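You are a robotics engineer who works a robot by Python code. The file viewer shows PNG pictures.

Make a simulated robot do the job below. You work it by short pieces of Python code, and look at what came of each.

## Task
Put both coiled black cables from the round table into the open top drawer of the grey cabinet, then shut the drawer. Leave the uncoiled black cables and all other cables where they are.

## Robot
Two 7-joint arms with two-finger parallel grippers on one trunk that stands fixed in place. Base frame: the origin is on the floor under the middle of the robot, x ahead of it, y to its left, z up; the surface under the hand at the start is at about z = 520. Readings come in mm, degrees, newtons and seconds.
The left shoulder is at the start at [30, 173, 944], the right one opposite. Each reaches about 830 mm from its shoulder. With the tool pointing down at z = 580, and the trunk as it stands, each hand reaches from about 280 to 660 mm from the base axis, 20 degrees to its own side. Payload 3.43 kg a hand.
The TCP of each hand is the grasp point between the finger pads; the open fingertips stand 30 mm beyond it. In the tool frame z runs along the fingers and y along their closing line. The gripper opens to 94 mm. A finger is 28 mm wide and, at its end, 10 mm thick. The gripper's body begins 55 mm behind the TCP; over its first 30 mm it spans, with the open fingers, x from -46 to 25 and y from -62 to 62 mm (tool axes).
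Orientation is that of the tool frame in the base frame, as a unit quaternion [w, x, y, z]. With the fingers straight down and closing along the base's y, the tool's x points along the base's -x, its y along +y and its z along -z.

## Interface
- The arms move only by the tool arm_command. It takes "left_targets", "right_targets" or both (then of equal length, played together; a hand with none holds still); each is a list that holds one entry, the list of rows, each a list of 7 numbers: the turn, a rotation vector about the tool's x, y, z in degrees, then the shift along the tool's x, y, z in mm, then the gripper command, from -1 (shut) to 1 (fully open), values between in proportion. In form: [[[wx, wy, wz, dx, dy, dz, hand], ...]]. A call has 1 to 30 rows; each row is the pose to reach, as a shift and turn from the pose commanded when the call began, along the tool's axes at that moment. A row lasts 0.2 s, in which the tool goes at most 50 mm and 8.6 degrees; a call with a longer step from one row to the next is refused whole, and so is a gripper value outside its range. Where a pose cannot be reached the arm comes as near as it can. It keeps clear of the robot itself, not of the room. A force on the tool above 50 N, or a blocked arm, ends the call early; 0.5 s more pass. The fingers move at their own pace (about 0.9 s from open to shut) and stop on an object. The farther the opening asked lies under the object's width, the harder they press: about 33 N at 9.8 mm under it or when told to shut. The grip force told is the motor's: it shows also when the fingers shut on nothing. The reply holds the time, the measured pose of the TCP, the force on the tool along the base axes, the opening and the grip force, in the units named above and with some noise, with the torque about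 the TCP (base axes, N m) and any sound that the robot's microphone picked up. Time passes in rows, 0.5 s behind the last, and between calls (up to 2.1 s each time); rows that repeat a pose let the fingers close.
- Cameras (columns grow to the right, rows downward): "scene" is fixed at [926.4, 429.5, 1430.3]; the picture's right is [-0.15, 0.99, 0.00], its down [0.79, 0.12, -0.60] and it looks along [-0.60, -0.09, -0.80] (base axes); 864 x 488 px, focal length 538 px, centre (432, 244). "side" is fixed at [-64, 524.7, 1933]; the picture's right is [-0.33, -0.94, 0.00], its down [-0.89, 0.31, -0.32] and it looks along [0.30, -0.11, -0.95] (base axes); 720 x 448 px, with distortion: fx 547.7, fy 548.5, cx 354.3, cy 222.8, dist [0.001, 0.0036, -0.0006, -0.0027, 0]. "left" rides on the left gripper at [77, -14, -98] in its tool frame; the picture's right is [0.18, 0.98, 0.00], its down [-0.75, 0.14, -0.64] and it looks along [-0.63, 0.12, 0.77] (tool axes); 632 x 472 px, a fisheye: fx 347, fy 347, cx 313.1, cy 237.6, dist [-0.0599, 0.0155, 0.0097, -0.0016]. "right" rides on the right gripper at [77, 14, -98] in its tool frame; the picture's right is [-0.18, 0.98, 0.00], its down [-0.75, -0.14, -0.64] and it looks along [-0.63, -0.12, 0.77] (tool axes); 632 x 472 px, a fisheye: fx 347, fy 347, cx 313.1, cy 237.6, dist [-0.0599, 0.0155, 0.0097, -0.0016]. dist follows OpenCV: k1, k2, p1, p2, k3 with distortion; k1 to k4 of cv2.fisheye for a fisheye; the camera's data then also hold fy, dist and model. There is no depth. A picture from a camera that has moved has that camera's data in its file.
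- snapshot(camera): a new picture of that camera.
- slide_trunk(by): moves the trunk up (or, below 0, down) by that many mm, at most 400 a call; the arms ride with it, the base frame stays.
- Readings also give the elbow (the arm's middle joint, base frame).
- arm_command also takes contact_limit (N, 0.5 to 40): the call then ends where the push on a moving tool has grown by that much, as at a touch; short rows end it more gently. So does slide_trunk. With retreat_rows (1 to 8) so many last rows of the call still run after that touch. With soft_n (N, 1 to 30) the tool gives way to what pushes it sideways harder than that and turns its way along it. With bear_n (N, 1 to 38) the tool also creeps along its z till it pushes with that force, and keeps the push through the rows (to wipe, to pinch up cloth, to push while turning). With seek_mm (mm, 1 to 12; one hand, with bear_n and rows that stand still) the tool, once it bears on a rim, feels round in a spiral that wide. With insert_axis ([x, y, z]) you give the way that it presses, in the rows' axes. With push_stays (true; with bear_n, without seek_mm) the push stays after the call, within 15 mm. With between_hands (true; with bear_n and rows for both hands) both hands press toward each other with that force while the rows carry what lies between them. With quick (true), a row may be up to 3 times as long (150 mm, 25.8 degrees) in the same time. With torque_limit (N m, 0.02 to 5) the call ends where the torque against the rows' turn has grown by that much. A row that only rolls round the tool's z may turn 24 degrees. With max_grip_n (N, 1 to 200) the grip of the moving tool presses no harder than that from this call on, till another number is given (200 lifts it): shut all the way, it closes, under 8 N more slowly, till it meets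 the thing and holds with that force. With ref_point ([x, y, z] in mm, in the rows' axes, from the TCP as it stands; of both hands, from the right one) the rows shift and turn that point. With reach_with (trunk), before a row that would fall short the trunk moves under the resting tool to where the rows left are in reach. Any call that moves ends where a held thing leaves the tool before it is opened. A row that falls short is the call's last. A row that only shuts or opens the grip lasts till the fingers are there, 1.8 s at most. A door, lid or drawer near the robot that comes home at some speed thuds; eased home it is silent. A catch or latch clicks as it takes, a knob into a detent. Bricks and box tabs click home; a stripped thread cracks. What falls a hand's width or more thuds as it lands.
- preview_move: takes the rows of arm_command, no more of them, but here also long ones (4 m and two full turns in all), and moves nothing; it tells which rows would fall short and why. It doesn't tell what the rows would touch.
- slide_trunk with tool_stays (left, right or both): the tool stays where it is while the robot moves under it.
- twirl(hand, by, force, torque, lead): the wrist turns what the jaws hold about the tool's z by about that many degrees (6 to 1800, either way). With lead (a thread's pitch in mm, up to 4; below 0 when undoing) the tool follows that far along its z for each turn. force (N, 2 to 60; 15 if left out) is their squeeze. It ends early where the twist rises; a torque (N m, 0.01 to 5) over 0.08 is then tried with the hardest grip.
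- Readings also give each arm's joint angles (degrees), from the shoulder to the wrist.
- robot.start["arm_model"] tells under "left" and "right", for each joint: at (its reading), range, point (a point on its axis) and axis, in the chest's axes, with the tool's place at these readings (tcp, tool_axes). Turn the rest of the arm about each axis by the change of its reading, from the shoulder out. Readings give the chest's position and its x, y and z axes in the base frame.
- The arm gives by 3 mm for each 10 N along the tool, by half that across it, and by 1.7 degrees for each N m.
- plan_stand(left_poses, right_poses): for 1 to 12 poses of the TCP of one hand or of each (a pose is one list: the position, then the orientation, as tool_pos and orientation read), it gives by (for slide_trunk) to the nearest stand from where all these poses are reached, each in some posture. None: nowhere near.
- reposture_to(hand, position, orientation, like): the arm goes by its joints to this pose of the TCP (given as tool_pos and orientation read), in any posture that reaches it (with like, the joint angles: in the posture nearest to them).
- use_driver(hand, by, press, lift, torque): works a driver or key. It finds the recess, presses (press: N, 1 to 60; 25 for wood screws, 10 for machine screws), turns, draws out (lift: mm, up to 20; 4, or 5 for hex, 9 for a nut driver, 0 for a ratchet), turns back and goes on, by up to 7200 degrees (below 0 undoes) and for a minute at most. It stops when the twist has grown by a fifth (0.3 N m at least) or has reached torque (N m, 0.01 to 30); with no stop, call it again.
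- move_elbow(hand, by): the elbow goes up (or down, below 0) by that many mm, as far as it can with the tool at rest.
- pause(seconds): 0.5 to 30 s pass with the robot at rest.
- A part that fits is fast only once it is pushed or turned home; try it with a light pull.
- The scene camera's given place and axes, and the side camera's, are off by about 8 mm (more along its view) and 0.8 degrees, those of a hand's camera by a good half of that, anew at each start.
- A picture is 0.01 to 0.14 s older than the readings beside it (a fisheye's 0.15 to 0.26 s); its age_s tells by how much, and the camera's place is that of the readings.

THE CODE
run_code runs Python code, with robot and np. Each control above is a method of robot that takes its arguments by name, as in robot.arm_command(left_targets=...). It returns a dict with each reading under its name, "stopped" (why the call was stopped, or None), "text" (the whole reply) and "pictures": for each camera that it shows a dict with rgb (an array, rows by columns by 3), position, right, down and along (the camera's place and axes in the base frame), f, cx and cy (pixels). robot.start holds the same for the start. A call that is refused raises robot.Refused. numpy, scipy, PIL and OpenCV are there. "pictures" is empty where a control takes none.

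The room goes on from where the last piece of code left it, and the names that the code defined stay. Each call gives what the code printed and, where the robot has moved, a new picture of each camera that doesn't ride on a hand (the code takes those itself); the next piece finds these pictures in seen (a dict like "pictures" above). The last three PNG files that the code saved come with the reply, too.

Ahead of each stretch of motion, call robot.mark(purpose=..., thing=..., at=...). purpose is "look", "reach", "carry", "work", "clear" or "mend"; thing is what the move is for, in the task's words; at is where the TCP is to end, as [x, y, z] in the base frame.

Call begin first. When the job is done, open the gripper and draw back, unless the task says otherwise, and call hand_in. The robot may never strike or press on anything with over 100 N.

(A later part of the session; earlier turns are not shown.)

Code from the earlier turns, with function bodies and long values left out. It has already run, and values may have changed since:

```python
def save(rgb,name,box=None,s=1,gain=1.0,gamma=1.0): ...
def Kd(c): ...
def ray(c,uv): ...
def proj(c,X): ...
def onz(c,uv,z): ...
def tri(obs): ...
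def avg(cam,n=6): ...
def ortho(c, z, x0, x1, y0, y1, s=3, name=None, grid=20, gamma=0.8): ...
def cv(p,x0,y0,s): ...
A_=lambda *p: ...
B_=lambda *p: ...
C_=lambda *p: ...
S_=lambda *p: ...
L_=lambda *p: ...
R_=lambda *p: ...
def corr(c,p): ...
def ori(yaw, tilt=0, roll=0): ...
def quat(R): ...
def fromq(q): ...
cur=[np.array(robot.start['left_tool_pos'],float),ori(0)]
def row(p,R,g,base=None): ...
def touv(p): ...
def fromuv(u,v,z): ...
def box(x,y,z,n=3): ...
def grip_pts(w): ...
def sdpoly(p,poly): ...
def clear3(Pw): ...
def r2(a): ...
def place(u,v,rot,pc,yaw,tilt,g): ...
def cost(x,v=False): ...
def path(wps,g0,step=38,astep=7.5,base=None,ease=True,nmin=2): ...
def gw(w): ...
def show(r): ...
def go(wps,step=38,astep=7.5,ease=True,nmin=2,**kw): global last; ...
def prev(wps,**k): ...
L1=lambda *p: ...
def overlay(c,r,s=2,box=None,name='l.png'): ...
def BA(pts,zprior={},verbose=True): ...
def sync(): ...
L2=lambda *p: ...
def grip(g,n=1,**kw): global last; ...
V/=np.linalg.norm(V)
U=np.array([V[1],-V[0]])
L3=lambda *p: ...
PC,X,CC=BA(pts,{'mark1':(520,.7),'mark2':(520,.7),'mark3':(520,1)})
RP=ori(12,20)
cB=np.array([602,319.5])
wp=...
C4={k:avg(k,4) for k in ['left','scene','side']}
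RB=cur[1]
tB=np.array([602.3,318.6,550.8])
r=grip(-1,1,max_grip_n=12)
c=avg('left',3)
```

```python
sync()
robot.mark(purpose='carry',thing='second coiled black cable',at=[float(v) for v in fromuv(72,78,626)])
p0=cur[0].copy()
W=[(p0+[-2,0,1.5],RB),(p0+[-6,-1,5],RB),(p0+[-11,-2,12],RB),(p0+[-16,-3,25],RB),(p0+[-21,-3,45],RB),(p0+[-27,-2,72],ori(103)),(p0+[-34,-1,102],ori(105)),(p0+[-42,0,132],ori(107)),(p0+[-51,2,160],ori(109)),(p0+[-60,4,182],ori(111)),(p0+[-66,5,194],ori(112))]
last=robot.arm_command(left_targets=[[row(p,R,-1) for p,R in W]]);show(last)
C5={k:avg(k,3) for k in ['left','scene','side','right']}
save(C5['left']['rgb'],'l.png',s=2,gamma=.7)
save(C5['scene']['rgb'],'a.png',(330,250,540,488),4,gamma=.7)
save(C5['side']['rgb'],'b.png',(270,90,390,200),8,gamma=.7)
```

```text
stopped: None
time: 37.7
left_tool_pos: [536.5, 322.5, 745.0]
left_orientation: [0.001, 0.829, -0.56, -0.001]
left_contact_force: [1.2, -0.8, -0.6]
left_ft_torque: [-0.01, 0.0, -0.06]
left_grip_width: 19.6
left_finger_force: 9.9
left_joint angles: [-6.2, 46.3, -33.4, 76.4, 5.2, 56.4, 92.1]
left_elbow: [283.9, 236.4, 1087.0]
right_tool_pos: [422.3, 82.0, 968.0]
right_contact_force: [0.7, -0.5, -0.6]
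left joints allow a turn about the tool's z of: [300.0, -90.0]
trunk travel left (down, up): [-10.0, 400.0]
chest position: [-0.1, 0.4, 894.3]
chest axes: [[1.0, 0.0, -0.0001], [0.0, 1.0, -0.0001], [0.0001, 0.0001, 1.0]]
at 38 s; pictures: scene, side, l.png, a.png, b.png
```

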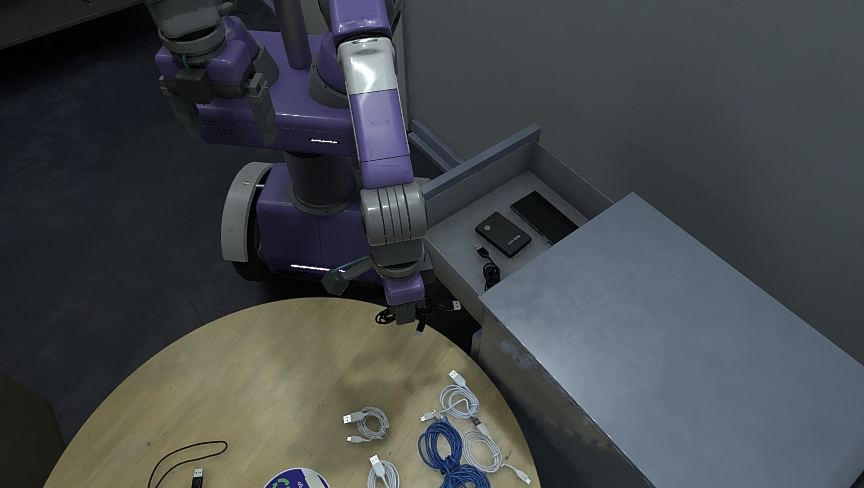

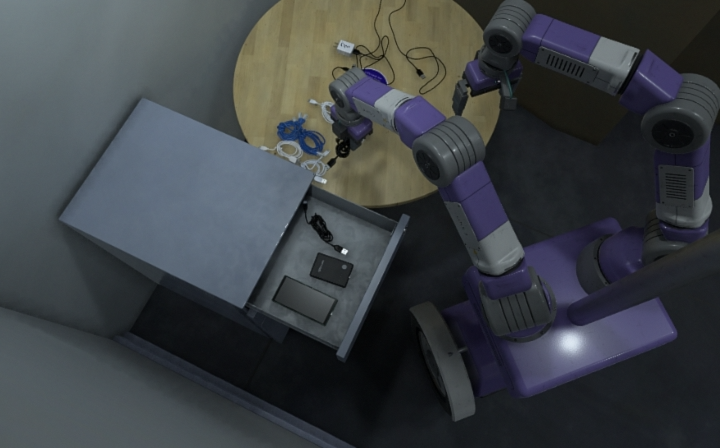

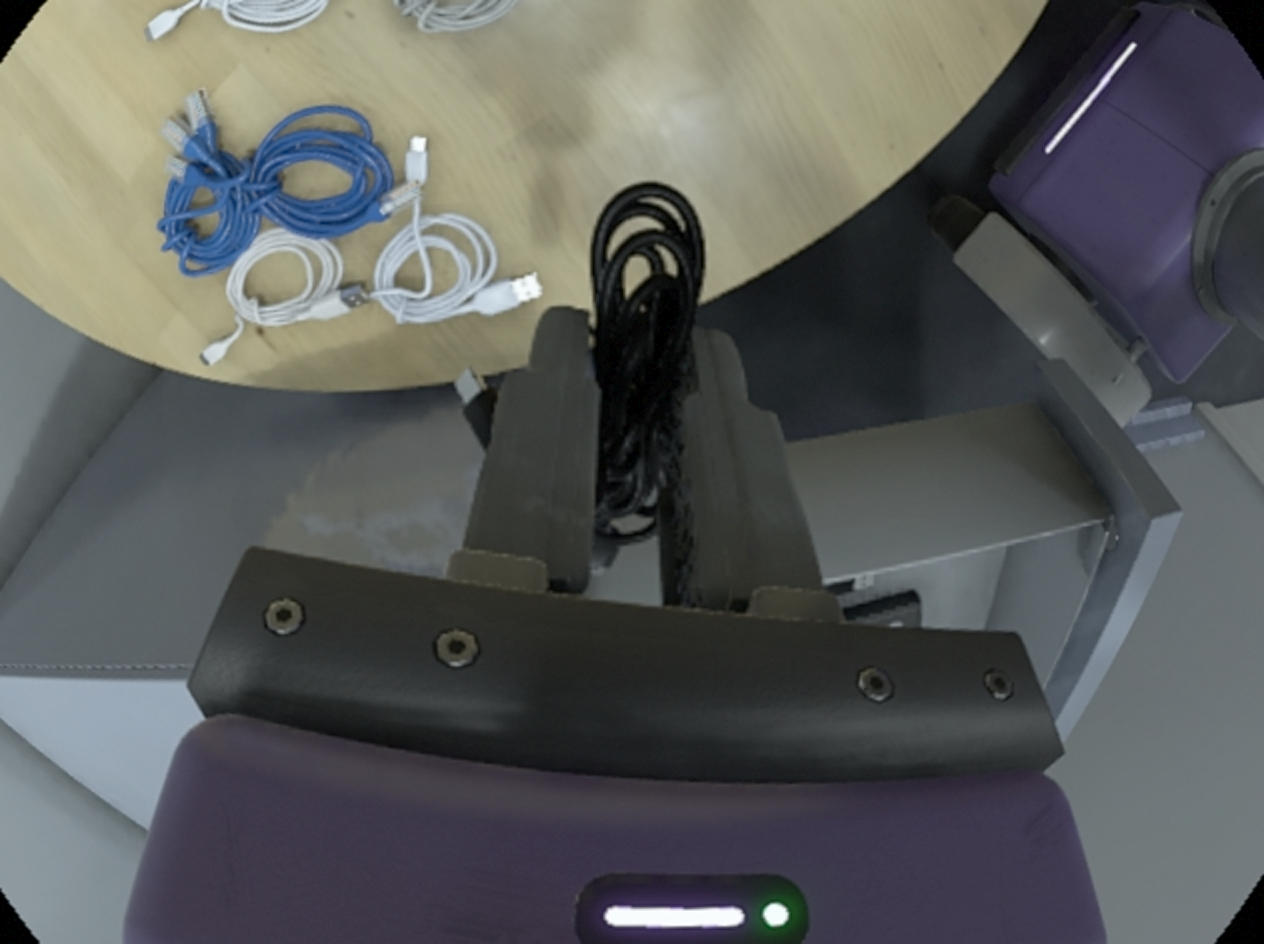

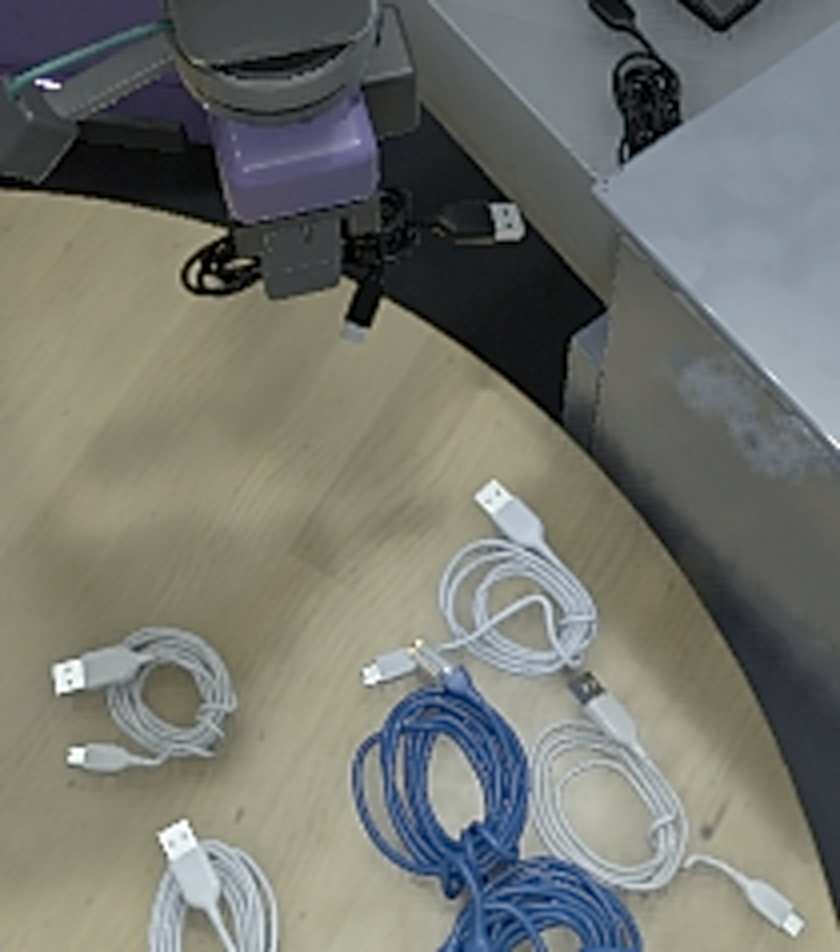

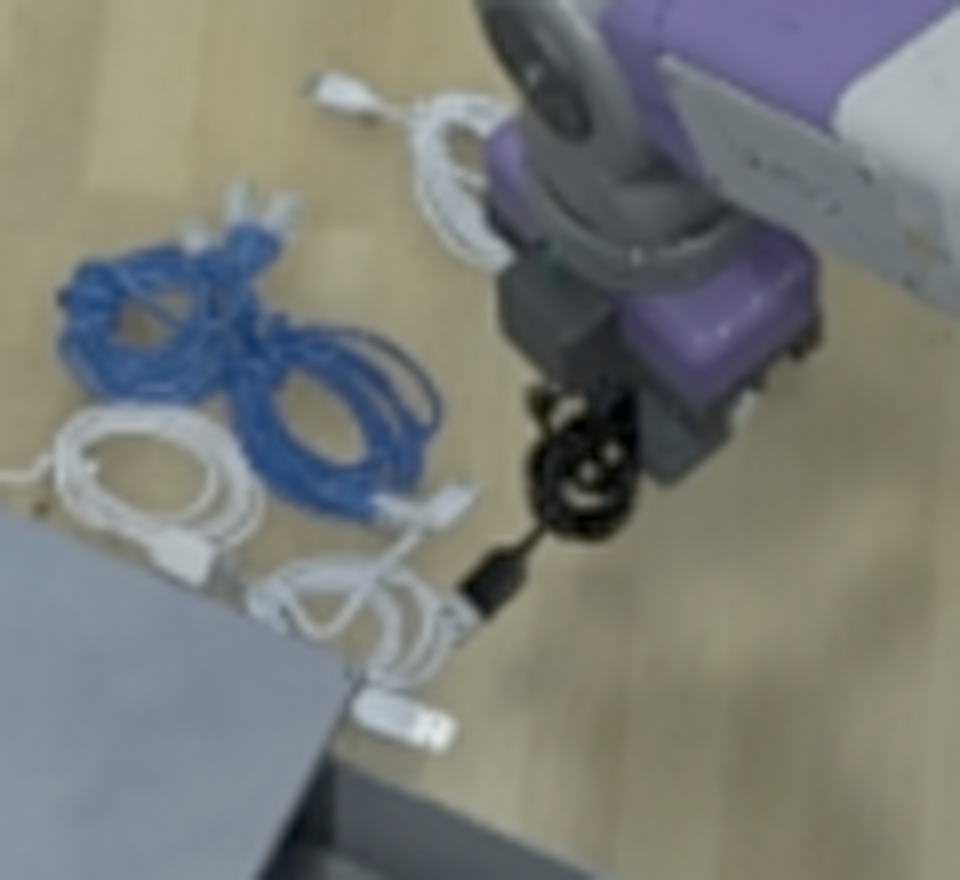

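```python
sync()
tip=cur[0]+cur[1].apply([0,0,30])
sd=corr(C5['side'],PC['side']);sc=corr(C5['scene'],PC['scene']);lc=corr(C5['left'],PC['left'])
for nm,o in [('usb',[(sd,cv((450,636),270,90,8)),(sc,cv((523,222),330,250,4))]),('small',[(lc,cv((463,373),0,0,2)),(sc,cv((350,340),330,250,4))])]:
    q,e=tri(o);print(nm,r2(-112)@(q-tip)[:2],(q-tip)[2],e)
print('front corner resid',proj(lc,[X['frontR_in'],X['frontR_out']])*2)
RQ=ori(45); tQ=fromuv(68,83,626)
robot.mark(purpose='carry',thing='second coiled black cable',at=[float(v) for v in tQ])
wp=[(np.array([440,335,782.]),ori(82),-1),(tQ+np.r_[8*U+2*V,140],ori(48),-1),(tQ+np.r_[4*U,42],RQ,-1)]
prev(wp)
r=go(wp,step=30)
C6={k:avg(k,3) for k in ['left','scene','side']}
save(C6['left']['rgb'],'l.png',s=2,gamma=.7)
save(C6['scene']['rgb'],'a.png',(370,100,670,340),4,gamma=.7)
save(C6['side']['rgb'],'b.png',(270,160,430,300),6,gamma=.7)
```

```text
usb [89.21865048  2.15149936] -24.300119898925118 [2.1, 2.1]
small [ 11.97481544 -39.00964673] -11.300119898925118 [0.1, 0.1]
front corner resid [[1155.01731913  515.83695543]
 [1184.85351769  509.32267496]]
13 every row is in reach
14 rows; aim [318.2 376.4 668. ]
stopped: None
time: 41.1
left_tool_pos: [316.5, 375.5, 665.2]
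left_orientation: [0.001, -0.385, 0.923, 0.002]
left_contact_force: [-0.2, 0.1, 0.1]
left_ft_torque: [-0.03, -0.01, 0.08]
left_grip_width: 17.3
left_finger_force: 9.6
left_joint angles: [10.4, 26.2, -28.2, 124.6, -12.8, 20.7, 21.9]
left_elbow: [196.7, 309.1, 1135.7]
right_tool_pos: [422.2, 81.8, 968.2]
right_contact_force: [-0.1, 1.0, 0.3]
left joints allow a turn about the tool's z of: [240.0, -210.0]
trunk travel left (down, up): [-10.0, 400.0]
chest position: [-0.2, 0.4, 894.3]
chest axes: [[1.0, 0.0, 0.0001], [0.0, 1.0, 0.0001], [-0.0001, -0.0001, 1.0]]
at 41 s; pictures: scene, side, l.png, a.png, b.png
```

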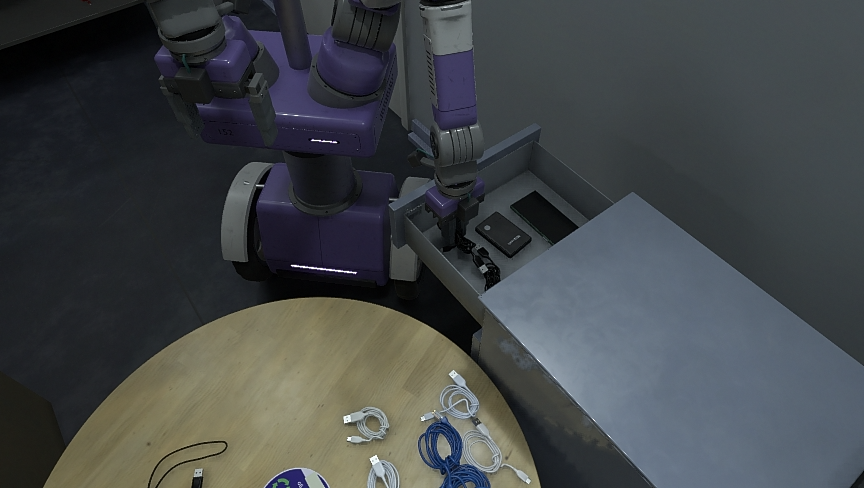

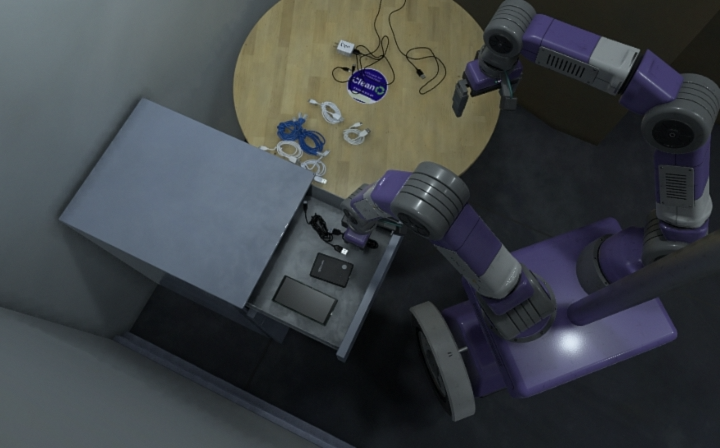

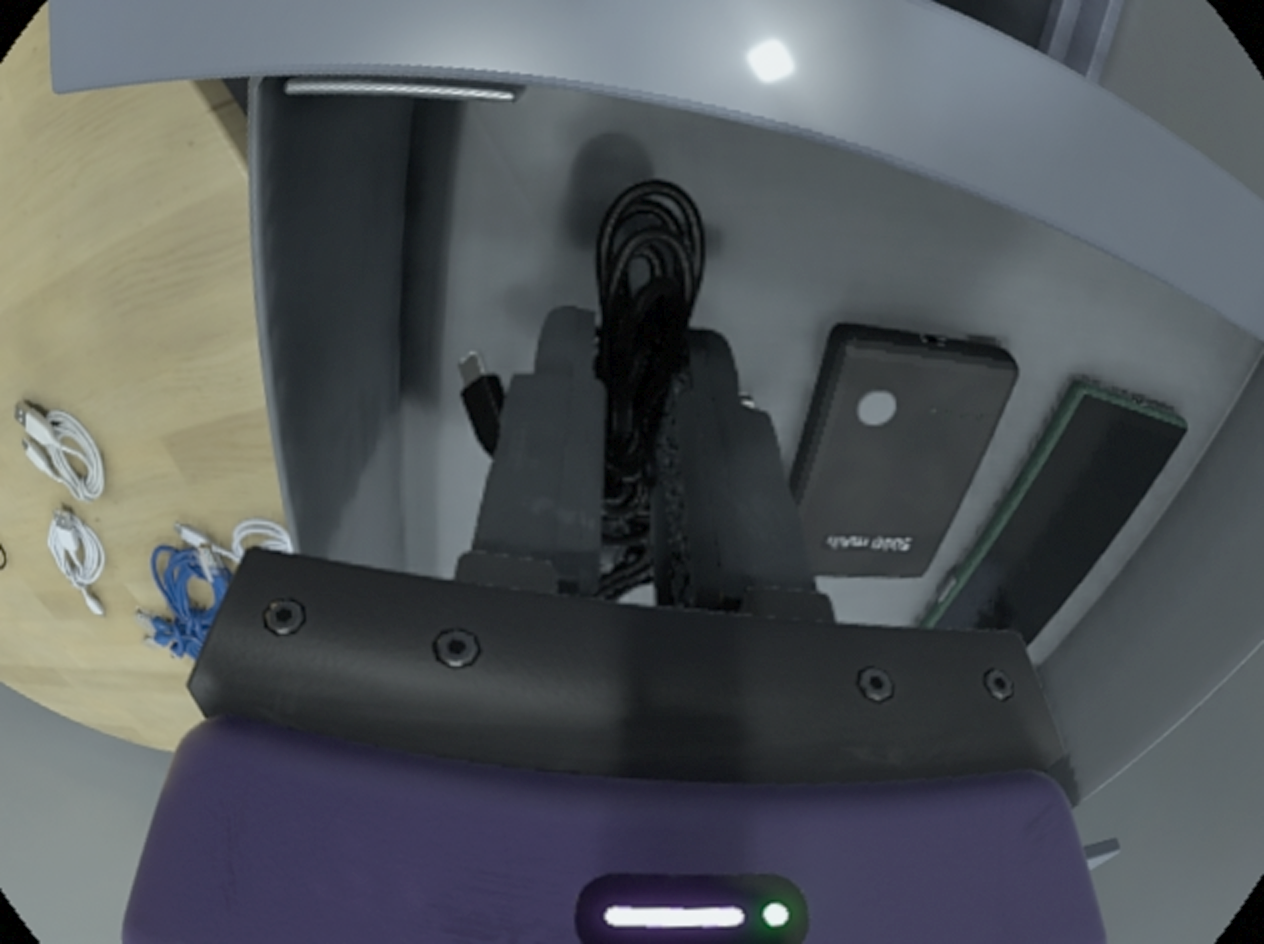

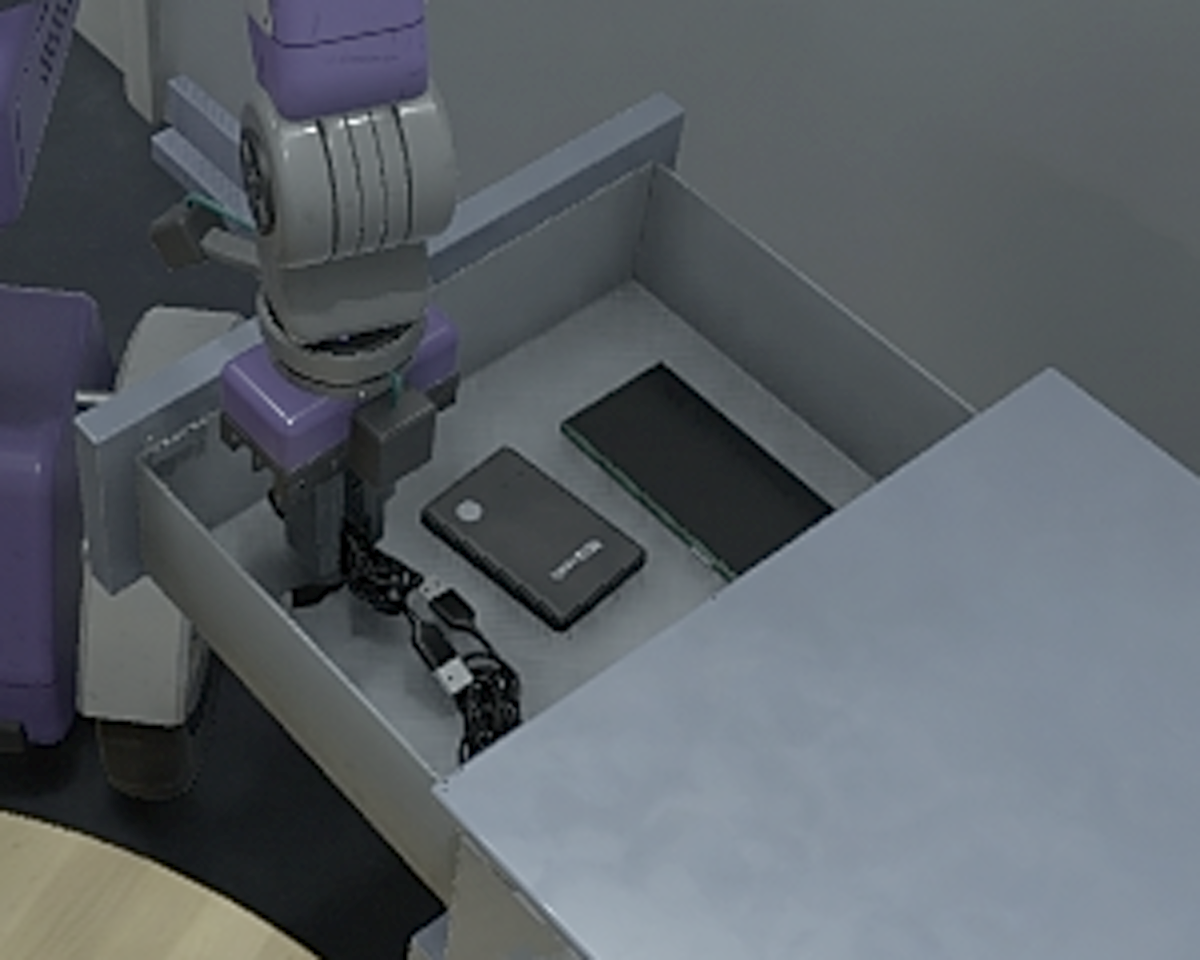

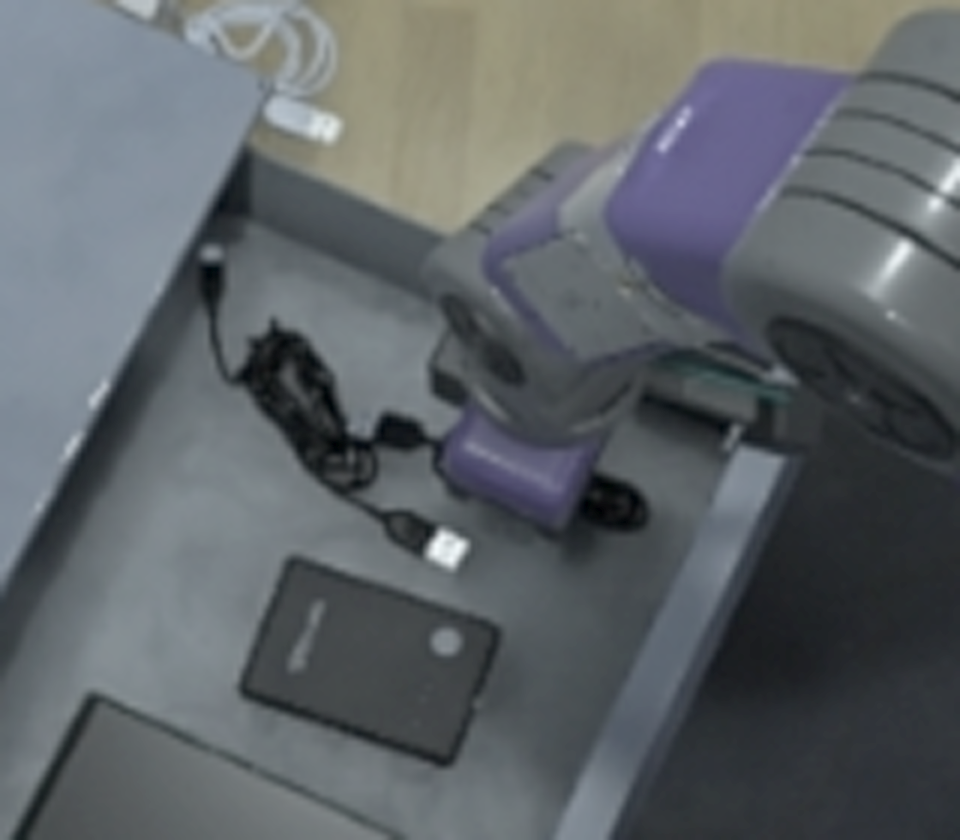

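```python
sync()
RQ=ori(39); tQ=fromuv(64,82,627)
robot.mark(purpose='carry',thing='second coiled black cable',at=[float(v) for v in tQ])
r=go([(tQ+[0,0,22],RQ,-1),(tQ,RQ,-1)],step=6,contact_limit=3)
if r['left_tool_pos'][2]<636:
    robot.mark(purpose='clear',thing='second coiled black cable',at=[float(v) for v in tQ+[0,0,180]])
    r=grip(gw(52))
c=avg('left',2);save(c['rgb'],'l2.png',s=2,gamma=.7)
save(avg('scene',3)['rgb'],'a.png',(370,100,670,340),4,gamma=.7)
```

```text
9 rows; aim [313.3 370.1 627. ]
stopped: stopped in row 9 (left hand): the force on the tool changed by as much as was asked; the commanded pose now lies on the row's line, as far along as the tool got
time: 44.0
left_tool_pos: [315.2, 370.4, 630.6]
left_orientation: [0.003, -0.33, 0.944, 0.002]
left_contact_force: [0.3, 0.1, 0.6]
left_ft_torque: [0.03, 0.02, 0.06]
left_grip_width: 17.1
left_finger_force: 9.6
left_joint angles: [14.5, 31.5, -25.2, 124.9, -14.1, 14.5, 16.8]
left_elbow: [217.7, 324.3, 1115.6]
right_tool_pos: [422.2, 81.9, 968.1]
right_contact_force: [0.3, -0.2, -0.2]
left joints allow a turn about the tool's z of: [240.0, -230.0]
trunk travel left (down, up): [-11.0, 399.0]
chest position: [-0.3, 0.3, 894.3]
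chest axes: [[1.0, 0.0, 0.0001], [0.0, 1.0, 0.0001], [-0.0001, -0.0001, 1.0]]
stopped in row 9 (left hand): the force on the tool changed by as much as was asked; the commanded pose now lies on the row's line, as far along as the tool got
stopped: None
time: 44.9
left_tool_pos: [315.2, 370.4, 630.6]
left_orientation: [0.002, -0.33, 0.944, 0.001]
left_contact_force: [-0.2, 0.7, 0.5]
left_mean force: [-0.26, -0.15, 0.57]
left_ft_torque: [0.0, 0.0, 0.0]
left_grip_width: 52.0
left_finger_force: 0.0
left_joint angles: [14.5, 31.5, -25.2, 124.9, -14.1, 14.5, 16.8]
left_elbow: [217.7, 324.3, 1115.6]
right_tool_pos: [422.2, 81.9, 968.1]
right_contact_force: [0.4, 1.5, -0.1]
left joints allow a turn about the tool's z of: [240.0, -230.0]
trunk travel left (down, up): [-11.0, 399.0]
chest position: [-0.2, 0.4, 894.3]
chest axes: [[1.0, 0.0, 0.0], [0.0, 1.0, 0.0], [0.0, 0.0, 1.0]]
at 45 s; pictures: scene, side, l2.png, a.png
```

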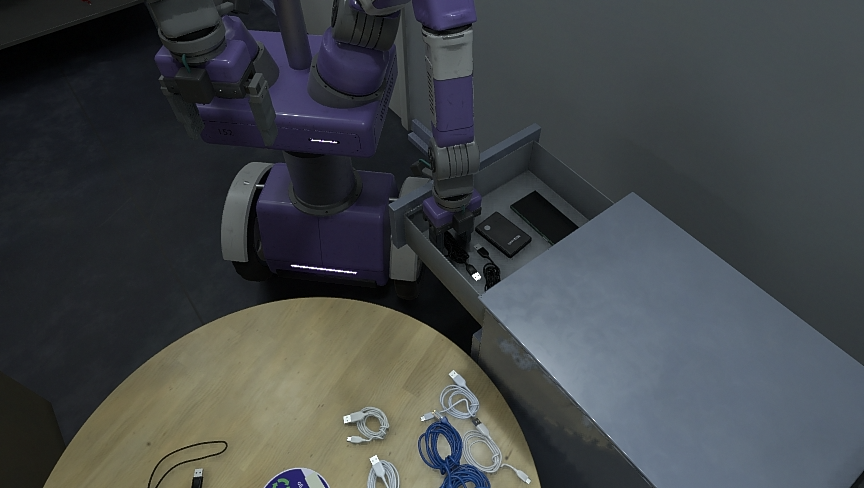

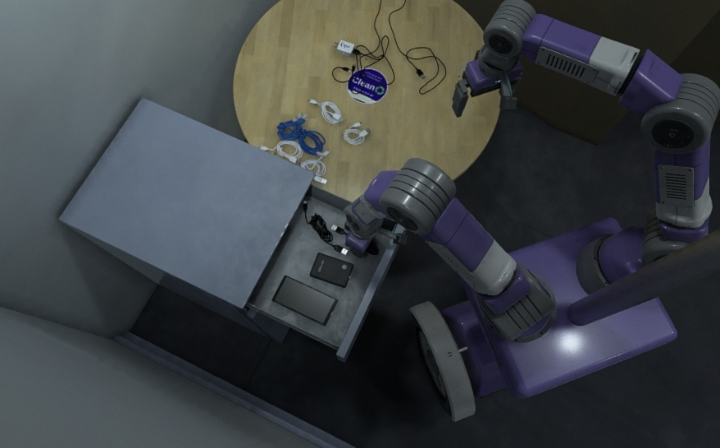

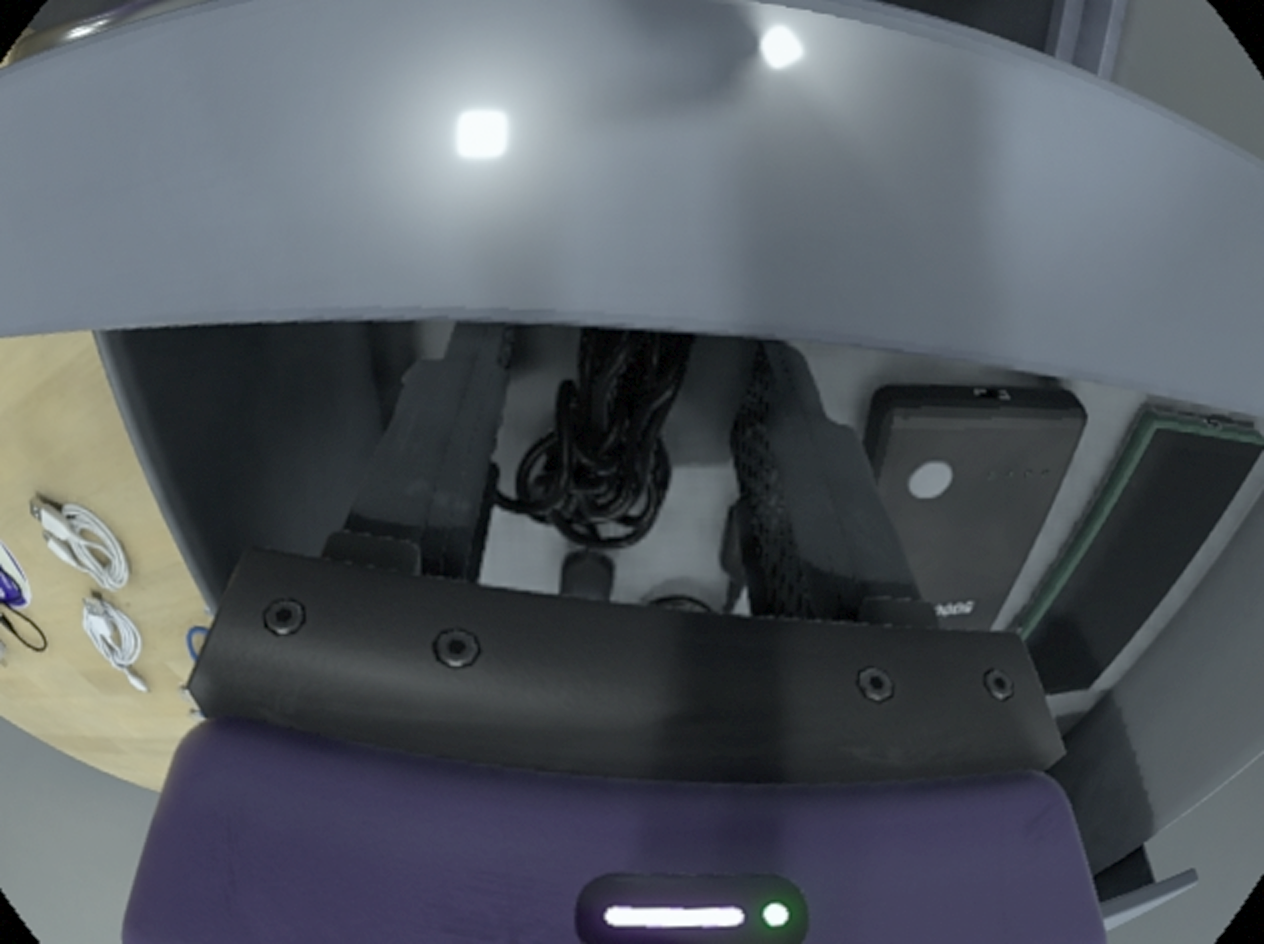

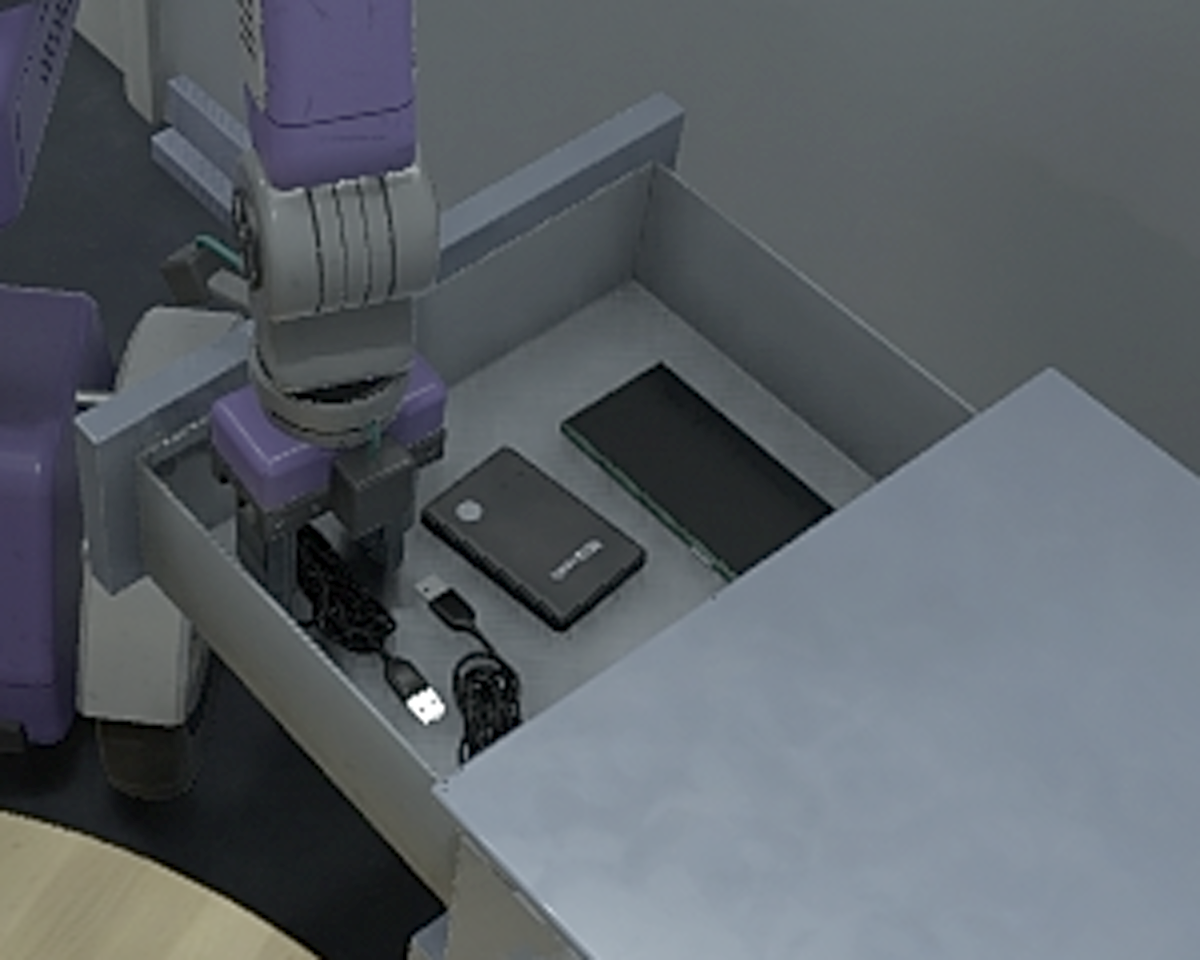

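```python
YW=float(np.degrees(np.arctan2(U[1],U[0])))
def tipP(u,v,z,t): R=ori(YW,t); return fromuv(u,v,z)-R.apply([0,0,30]),R
ps=[tipP(-50,180,730,3),tipP(-50,180,660,18),tipP(230,180,660,18)]
res=robot.plan_stand(left_poses=[[*map(float,p)]+quat(R) for p,R in ps]);print(YW,res['text'])
by=res.get('by'); by=230 if by is None else float(np.clip(by,230,300))
robot.mark(purpose='clear',thing='second coiled black cable',at=[float(v) for v in np.array(last['left_tool_pos'])+[0,0,by]])
last=robot.slide_trunk(by=by);show(last)
C7={k:avg(k,3) for k in ['left','scene','side']}
save(C7['left']['rgb'],'l.png',s=2,gamma=.7)
save(C7['scene']['rgb'],'a.png',(370,100,670,340),4,gamma=.7)
sync()
wp=[(*tipP(-45,165,740,3),-.6),(*tipP(-58,180,700,10),-.8),(*tipP(-52,180,662,18),-.8)]
prev(wp)
```

```text
45.03242513737323 by: 200.0
stopped: None
time: 48.4
left_tool_pos: [314.4, 370.4, 859.2]
left_orientation: [0.003, -0.33, 0.944, 0.002]
left_contact_force: [-0.5, 1.0, 0.1]
left_ft_torque: [-0.02, 0.0, -0.05]
left_grip_width: 52.0
left_finger_force: 0.0
left_joint angles: [14.8, 31.4, -24.9, 124.9, -14.7, 14.5, 17.4]
left_elbow: [215.4, 322.5, 1343.3]
right_tool_pos: [420.8, 81.8, 1199.0]
right_contact_force: [-0.4, -0.1, -0.3]
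trunk travel left (down, up): [-241.0, 169.0]
chest position: [-0.5, 0.4, 1123.5]
chest axes: [[1.0, 0.0, 0.0], [0.0, 1.0, 0.0], [0.0, 0.0, 1.0]]
9 every row is in reach
at 48 s; pictures: scene, side, l.png, a.png
```

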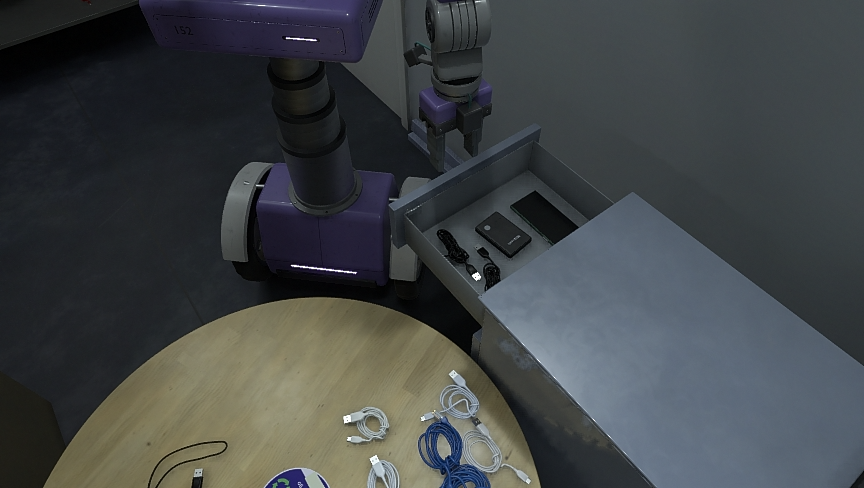

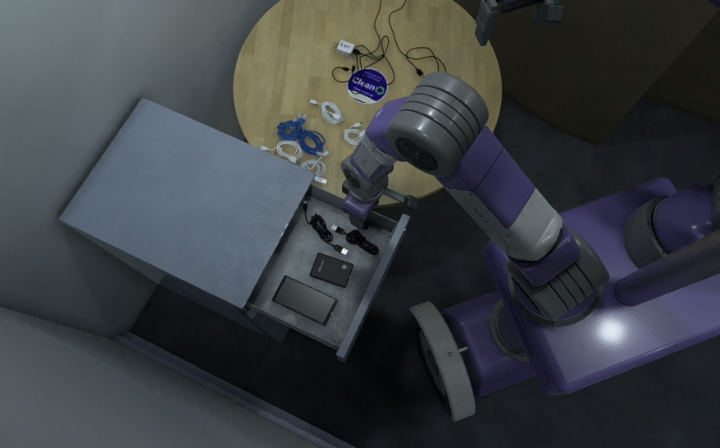

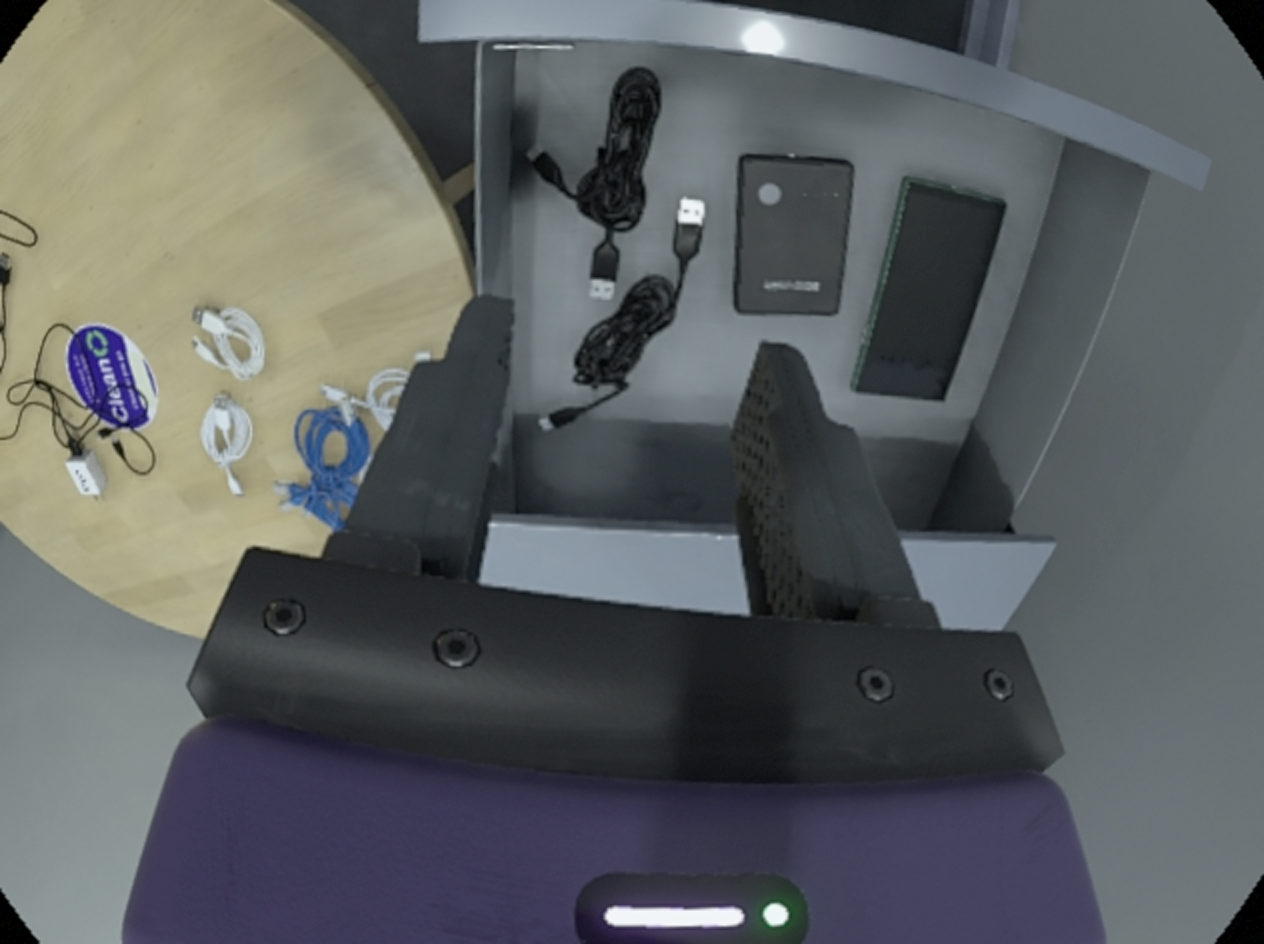

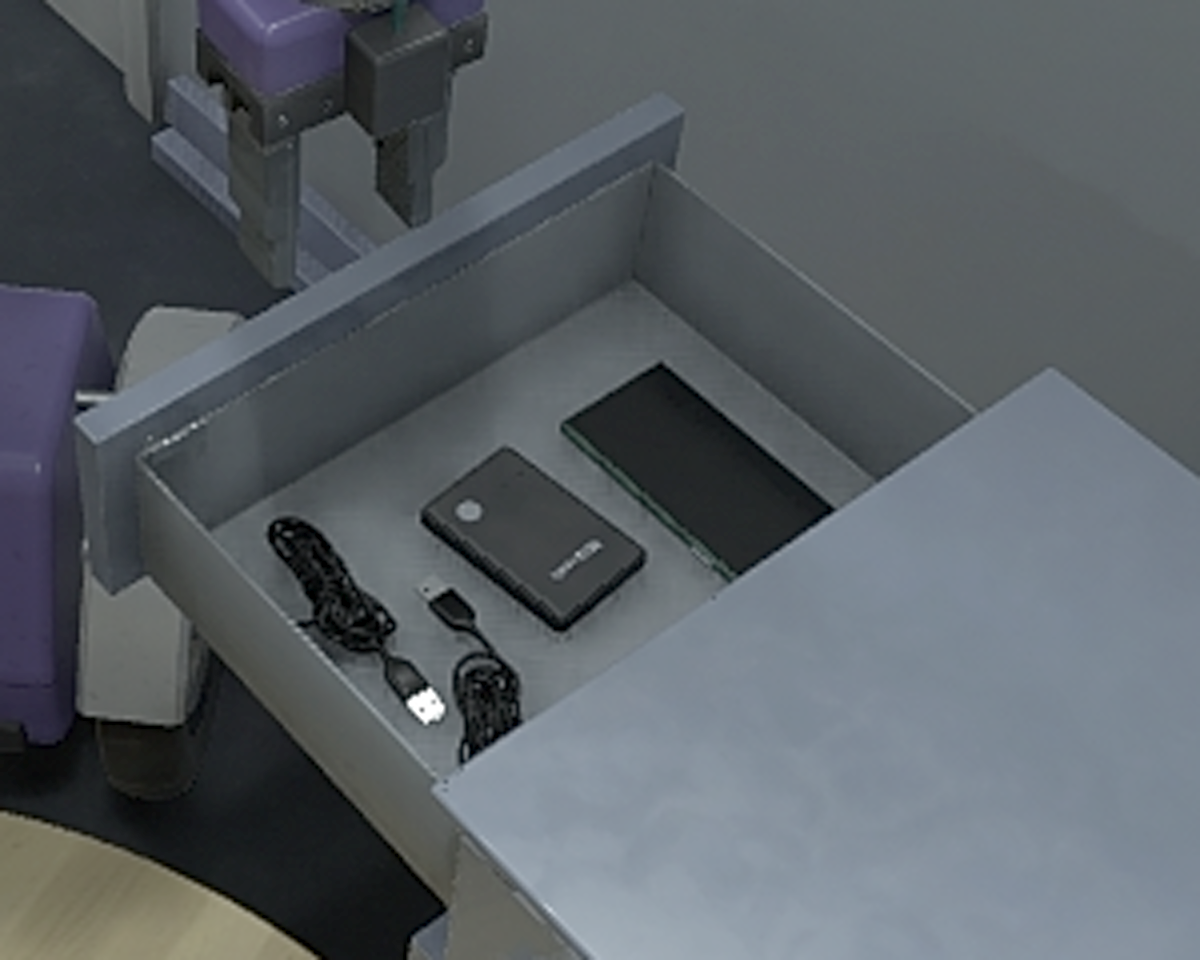

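```python
wp=[(*tipP(-45,165,745,3),-.5),(*tipP(-56,179,702,10),-.7),(*tipP(-44,181,662,18),-.7)]
robot.mark(purpose='reach',thing='top drawer of the grey cabinet',at=[float(v) for v in wp[-1][0]])
r=go(wp,step=30)
C8={k:avg(k,3) for k in ['left','scene','side']}
save(C8['left']['rgb'],'l.png',s=2,gamma=.7)
save(C8['side']['rgb'],'b.png',(220,150,500,380),4,gamma=.7)
sync();tip=cur[0]+cur[1].apply([0,0,30]);print(touv(tip),tip[2])
prev([(*tipP(228,181,662,18),-.7)])
```

```text
10 rows; aim [160.4 357.1 690.5]
stopped: None
time: 50.9
left_tool_pos: [159.9, 355.4, 692.3]
left_orientation: [0.142, -0.38, 0.912, 0.058]
left_contact_force: [0.3, -0.3, 0.0]
left_ft_torque: [0.01, -0.01, 0.06]
left_grip_width: 18.8
left_finger_force: 0.0
left_joint angles: [36.7, 69.7, -27.0, 138.6, -11.0, -59.2, 12.0]
left_elbow: [273.0, 390.5, 1132.0]
right_tool_pos: [420.9, 81.0, 1199.2]
right_contact_force: [0.8, -0.1, -0.1]
left joints allow a turn about the tool's z of: [250.0, -270.0]
trunk travel left (down, up): [-241.0, 169.0]
chest position: [-0.5, 0.4, 1123.7]
chest axes: [[1.0, 0.0, 0.0], [0.0, 1.0, 0.0], [0.0, 0.0, 1.0]]
[-45.68431668 180.13514737] 663.7121431829639
9 every row is in reach
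at 51 s; pictures: scene, side, l.png, b.png
```

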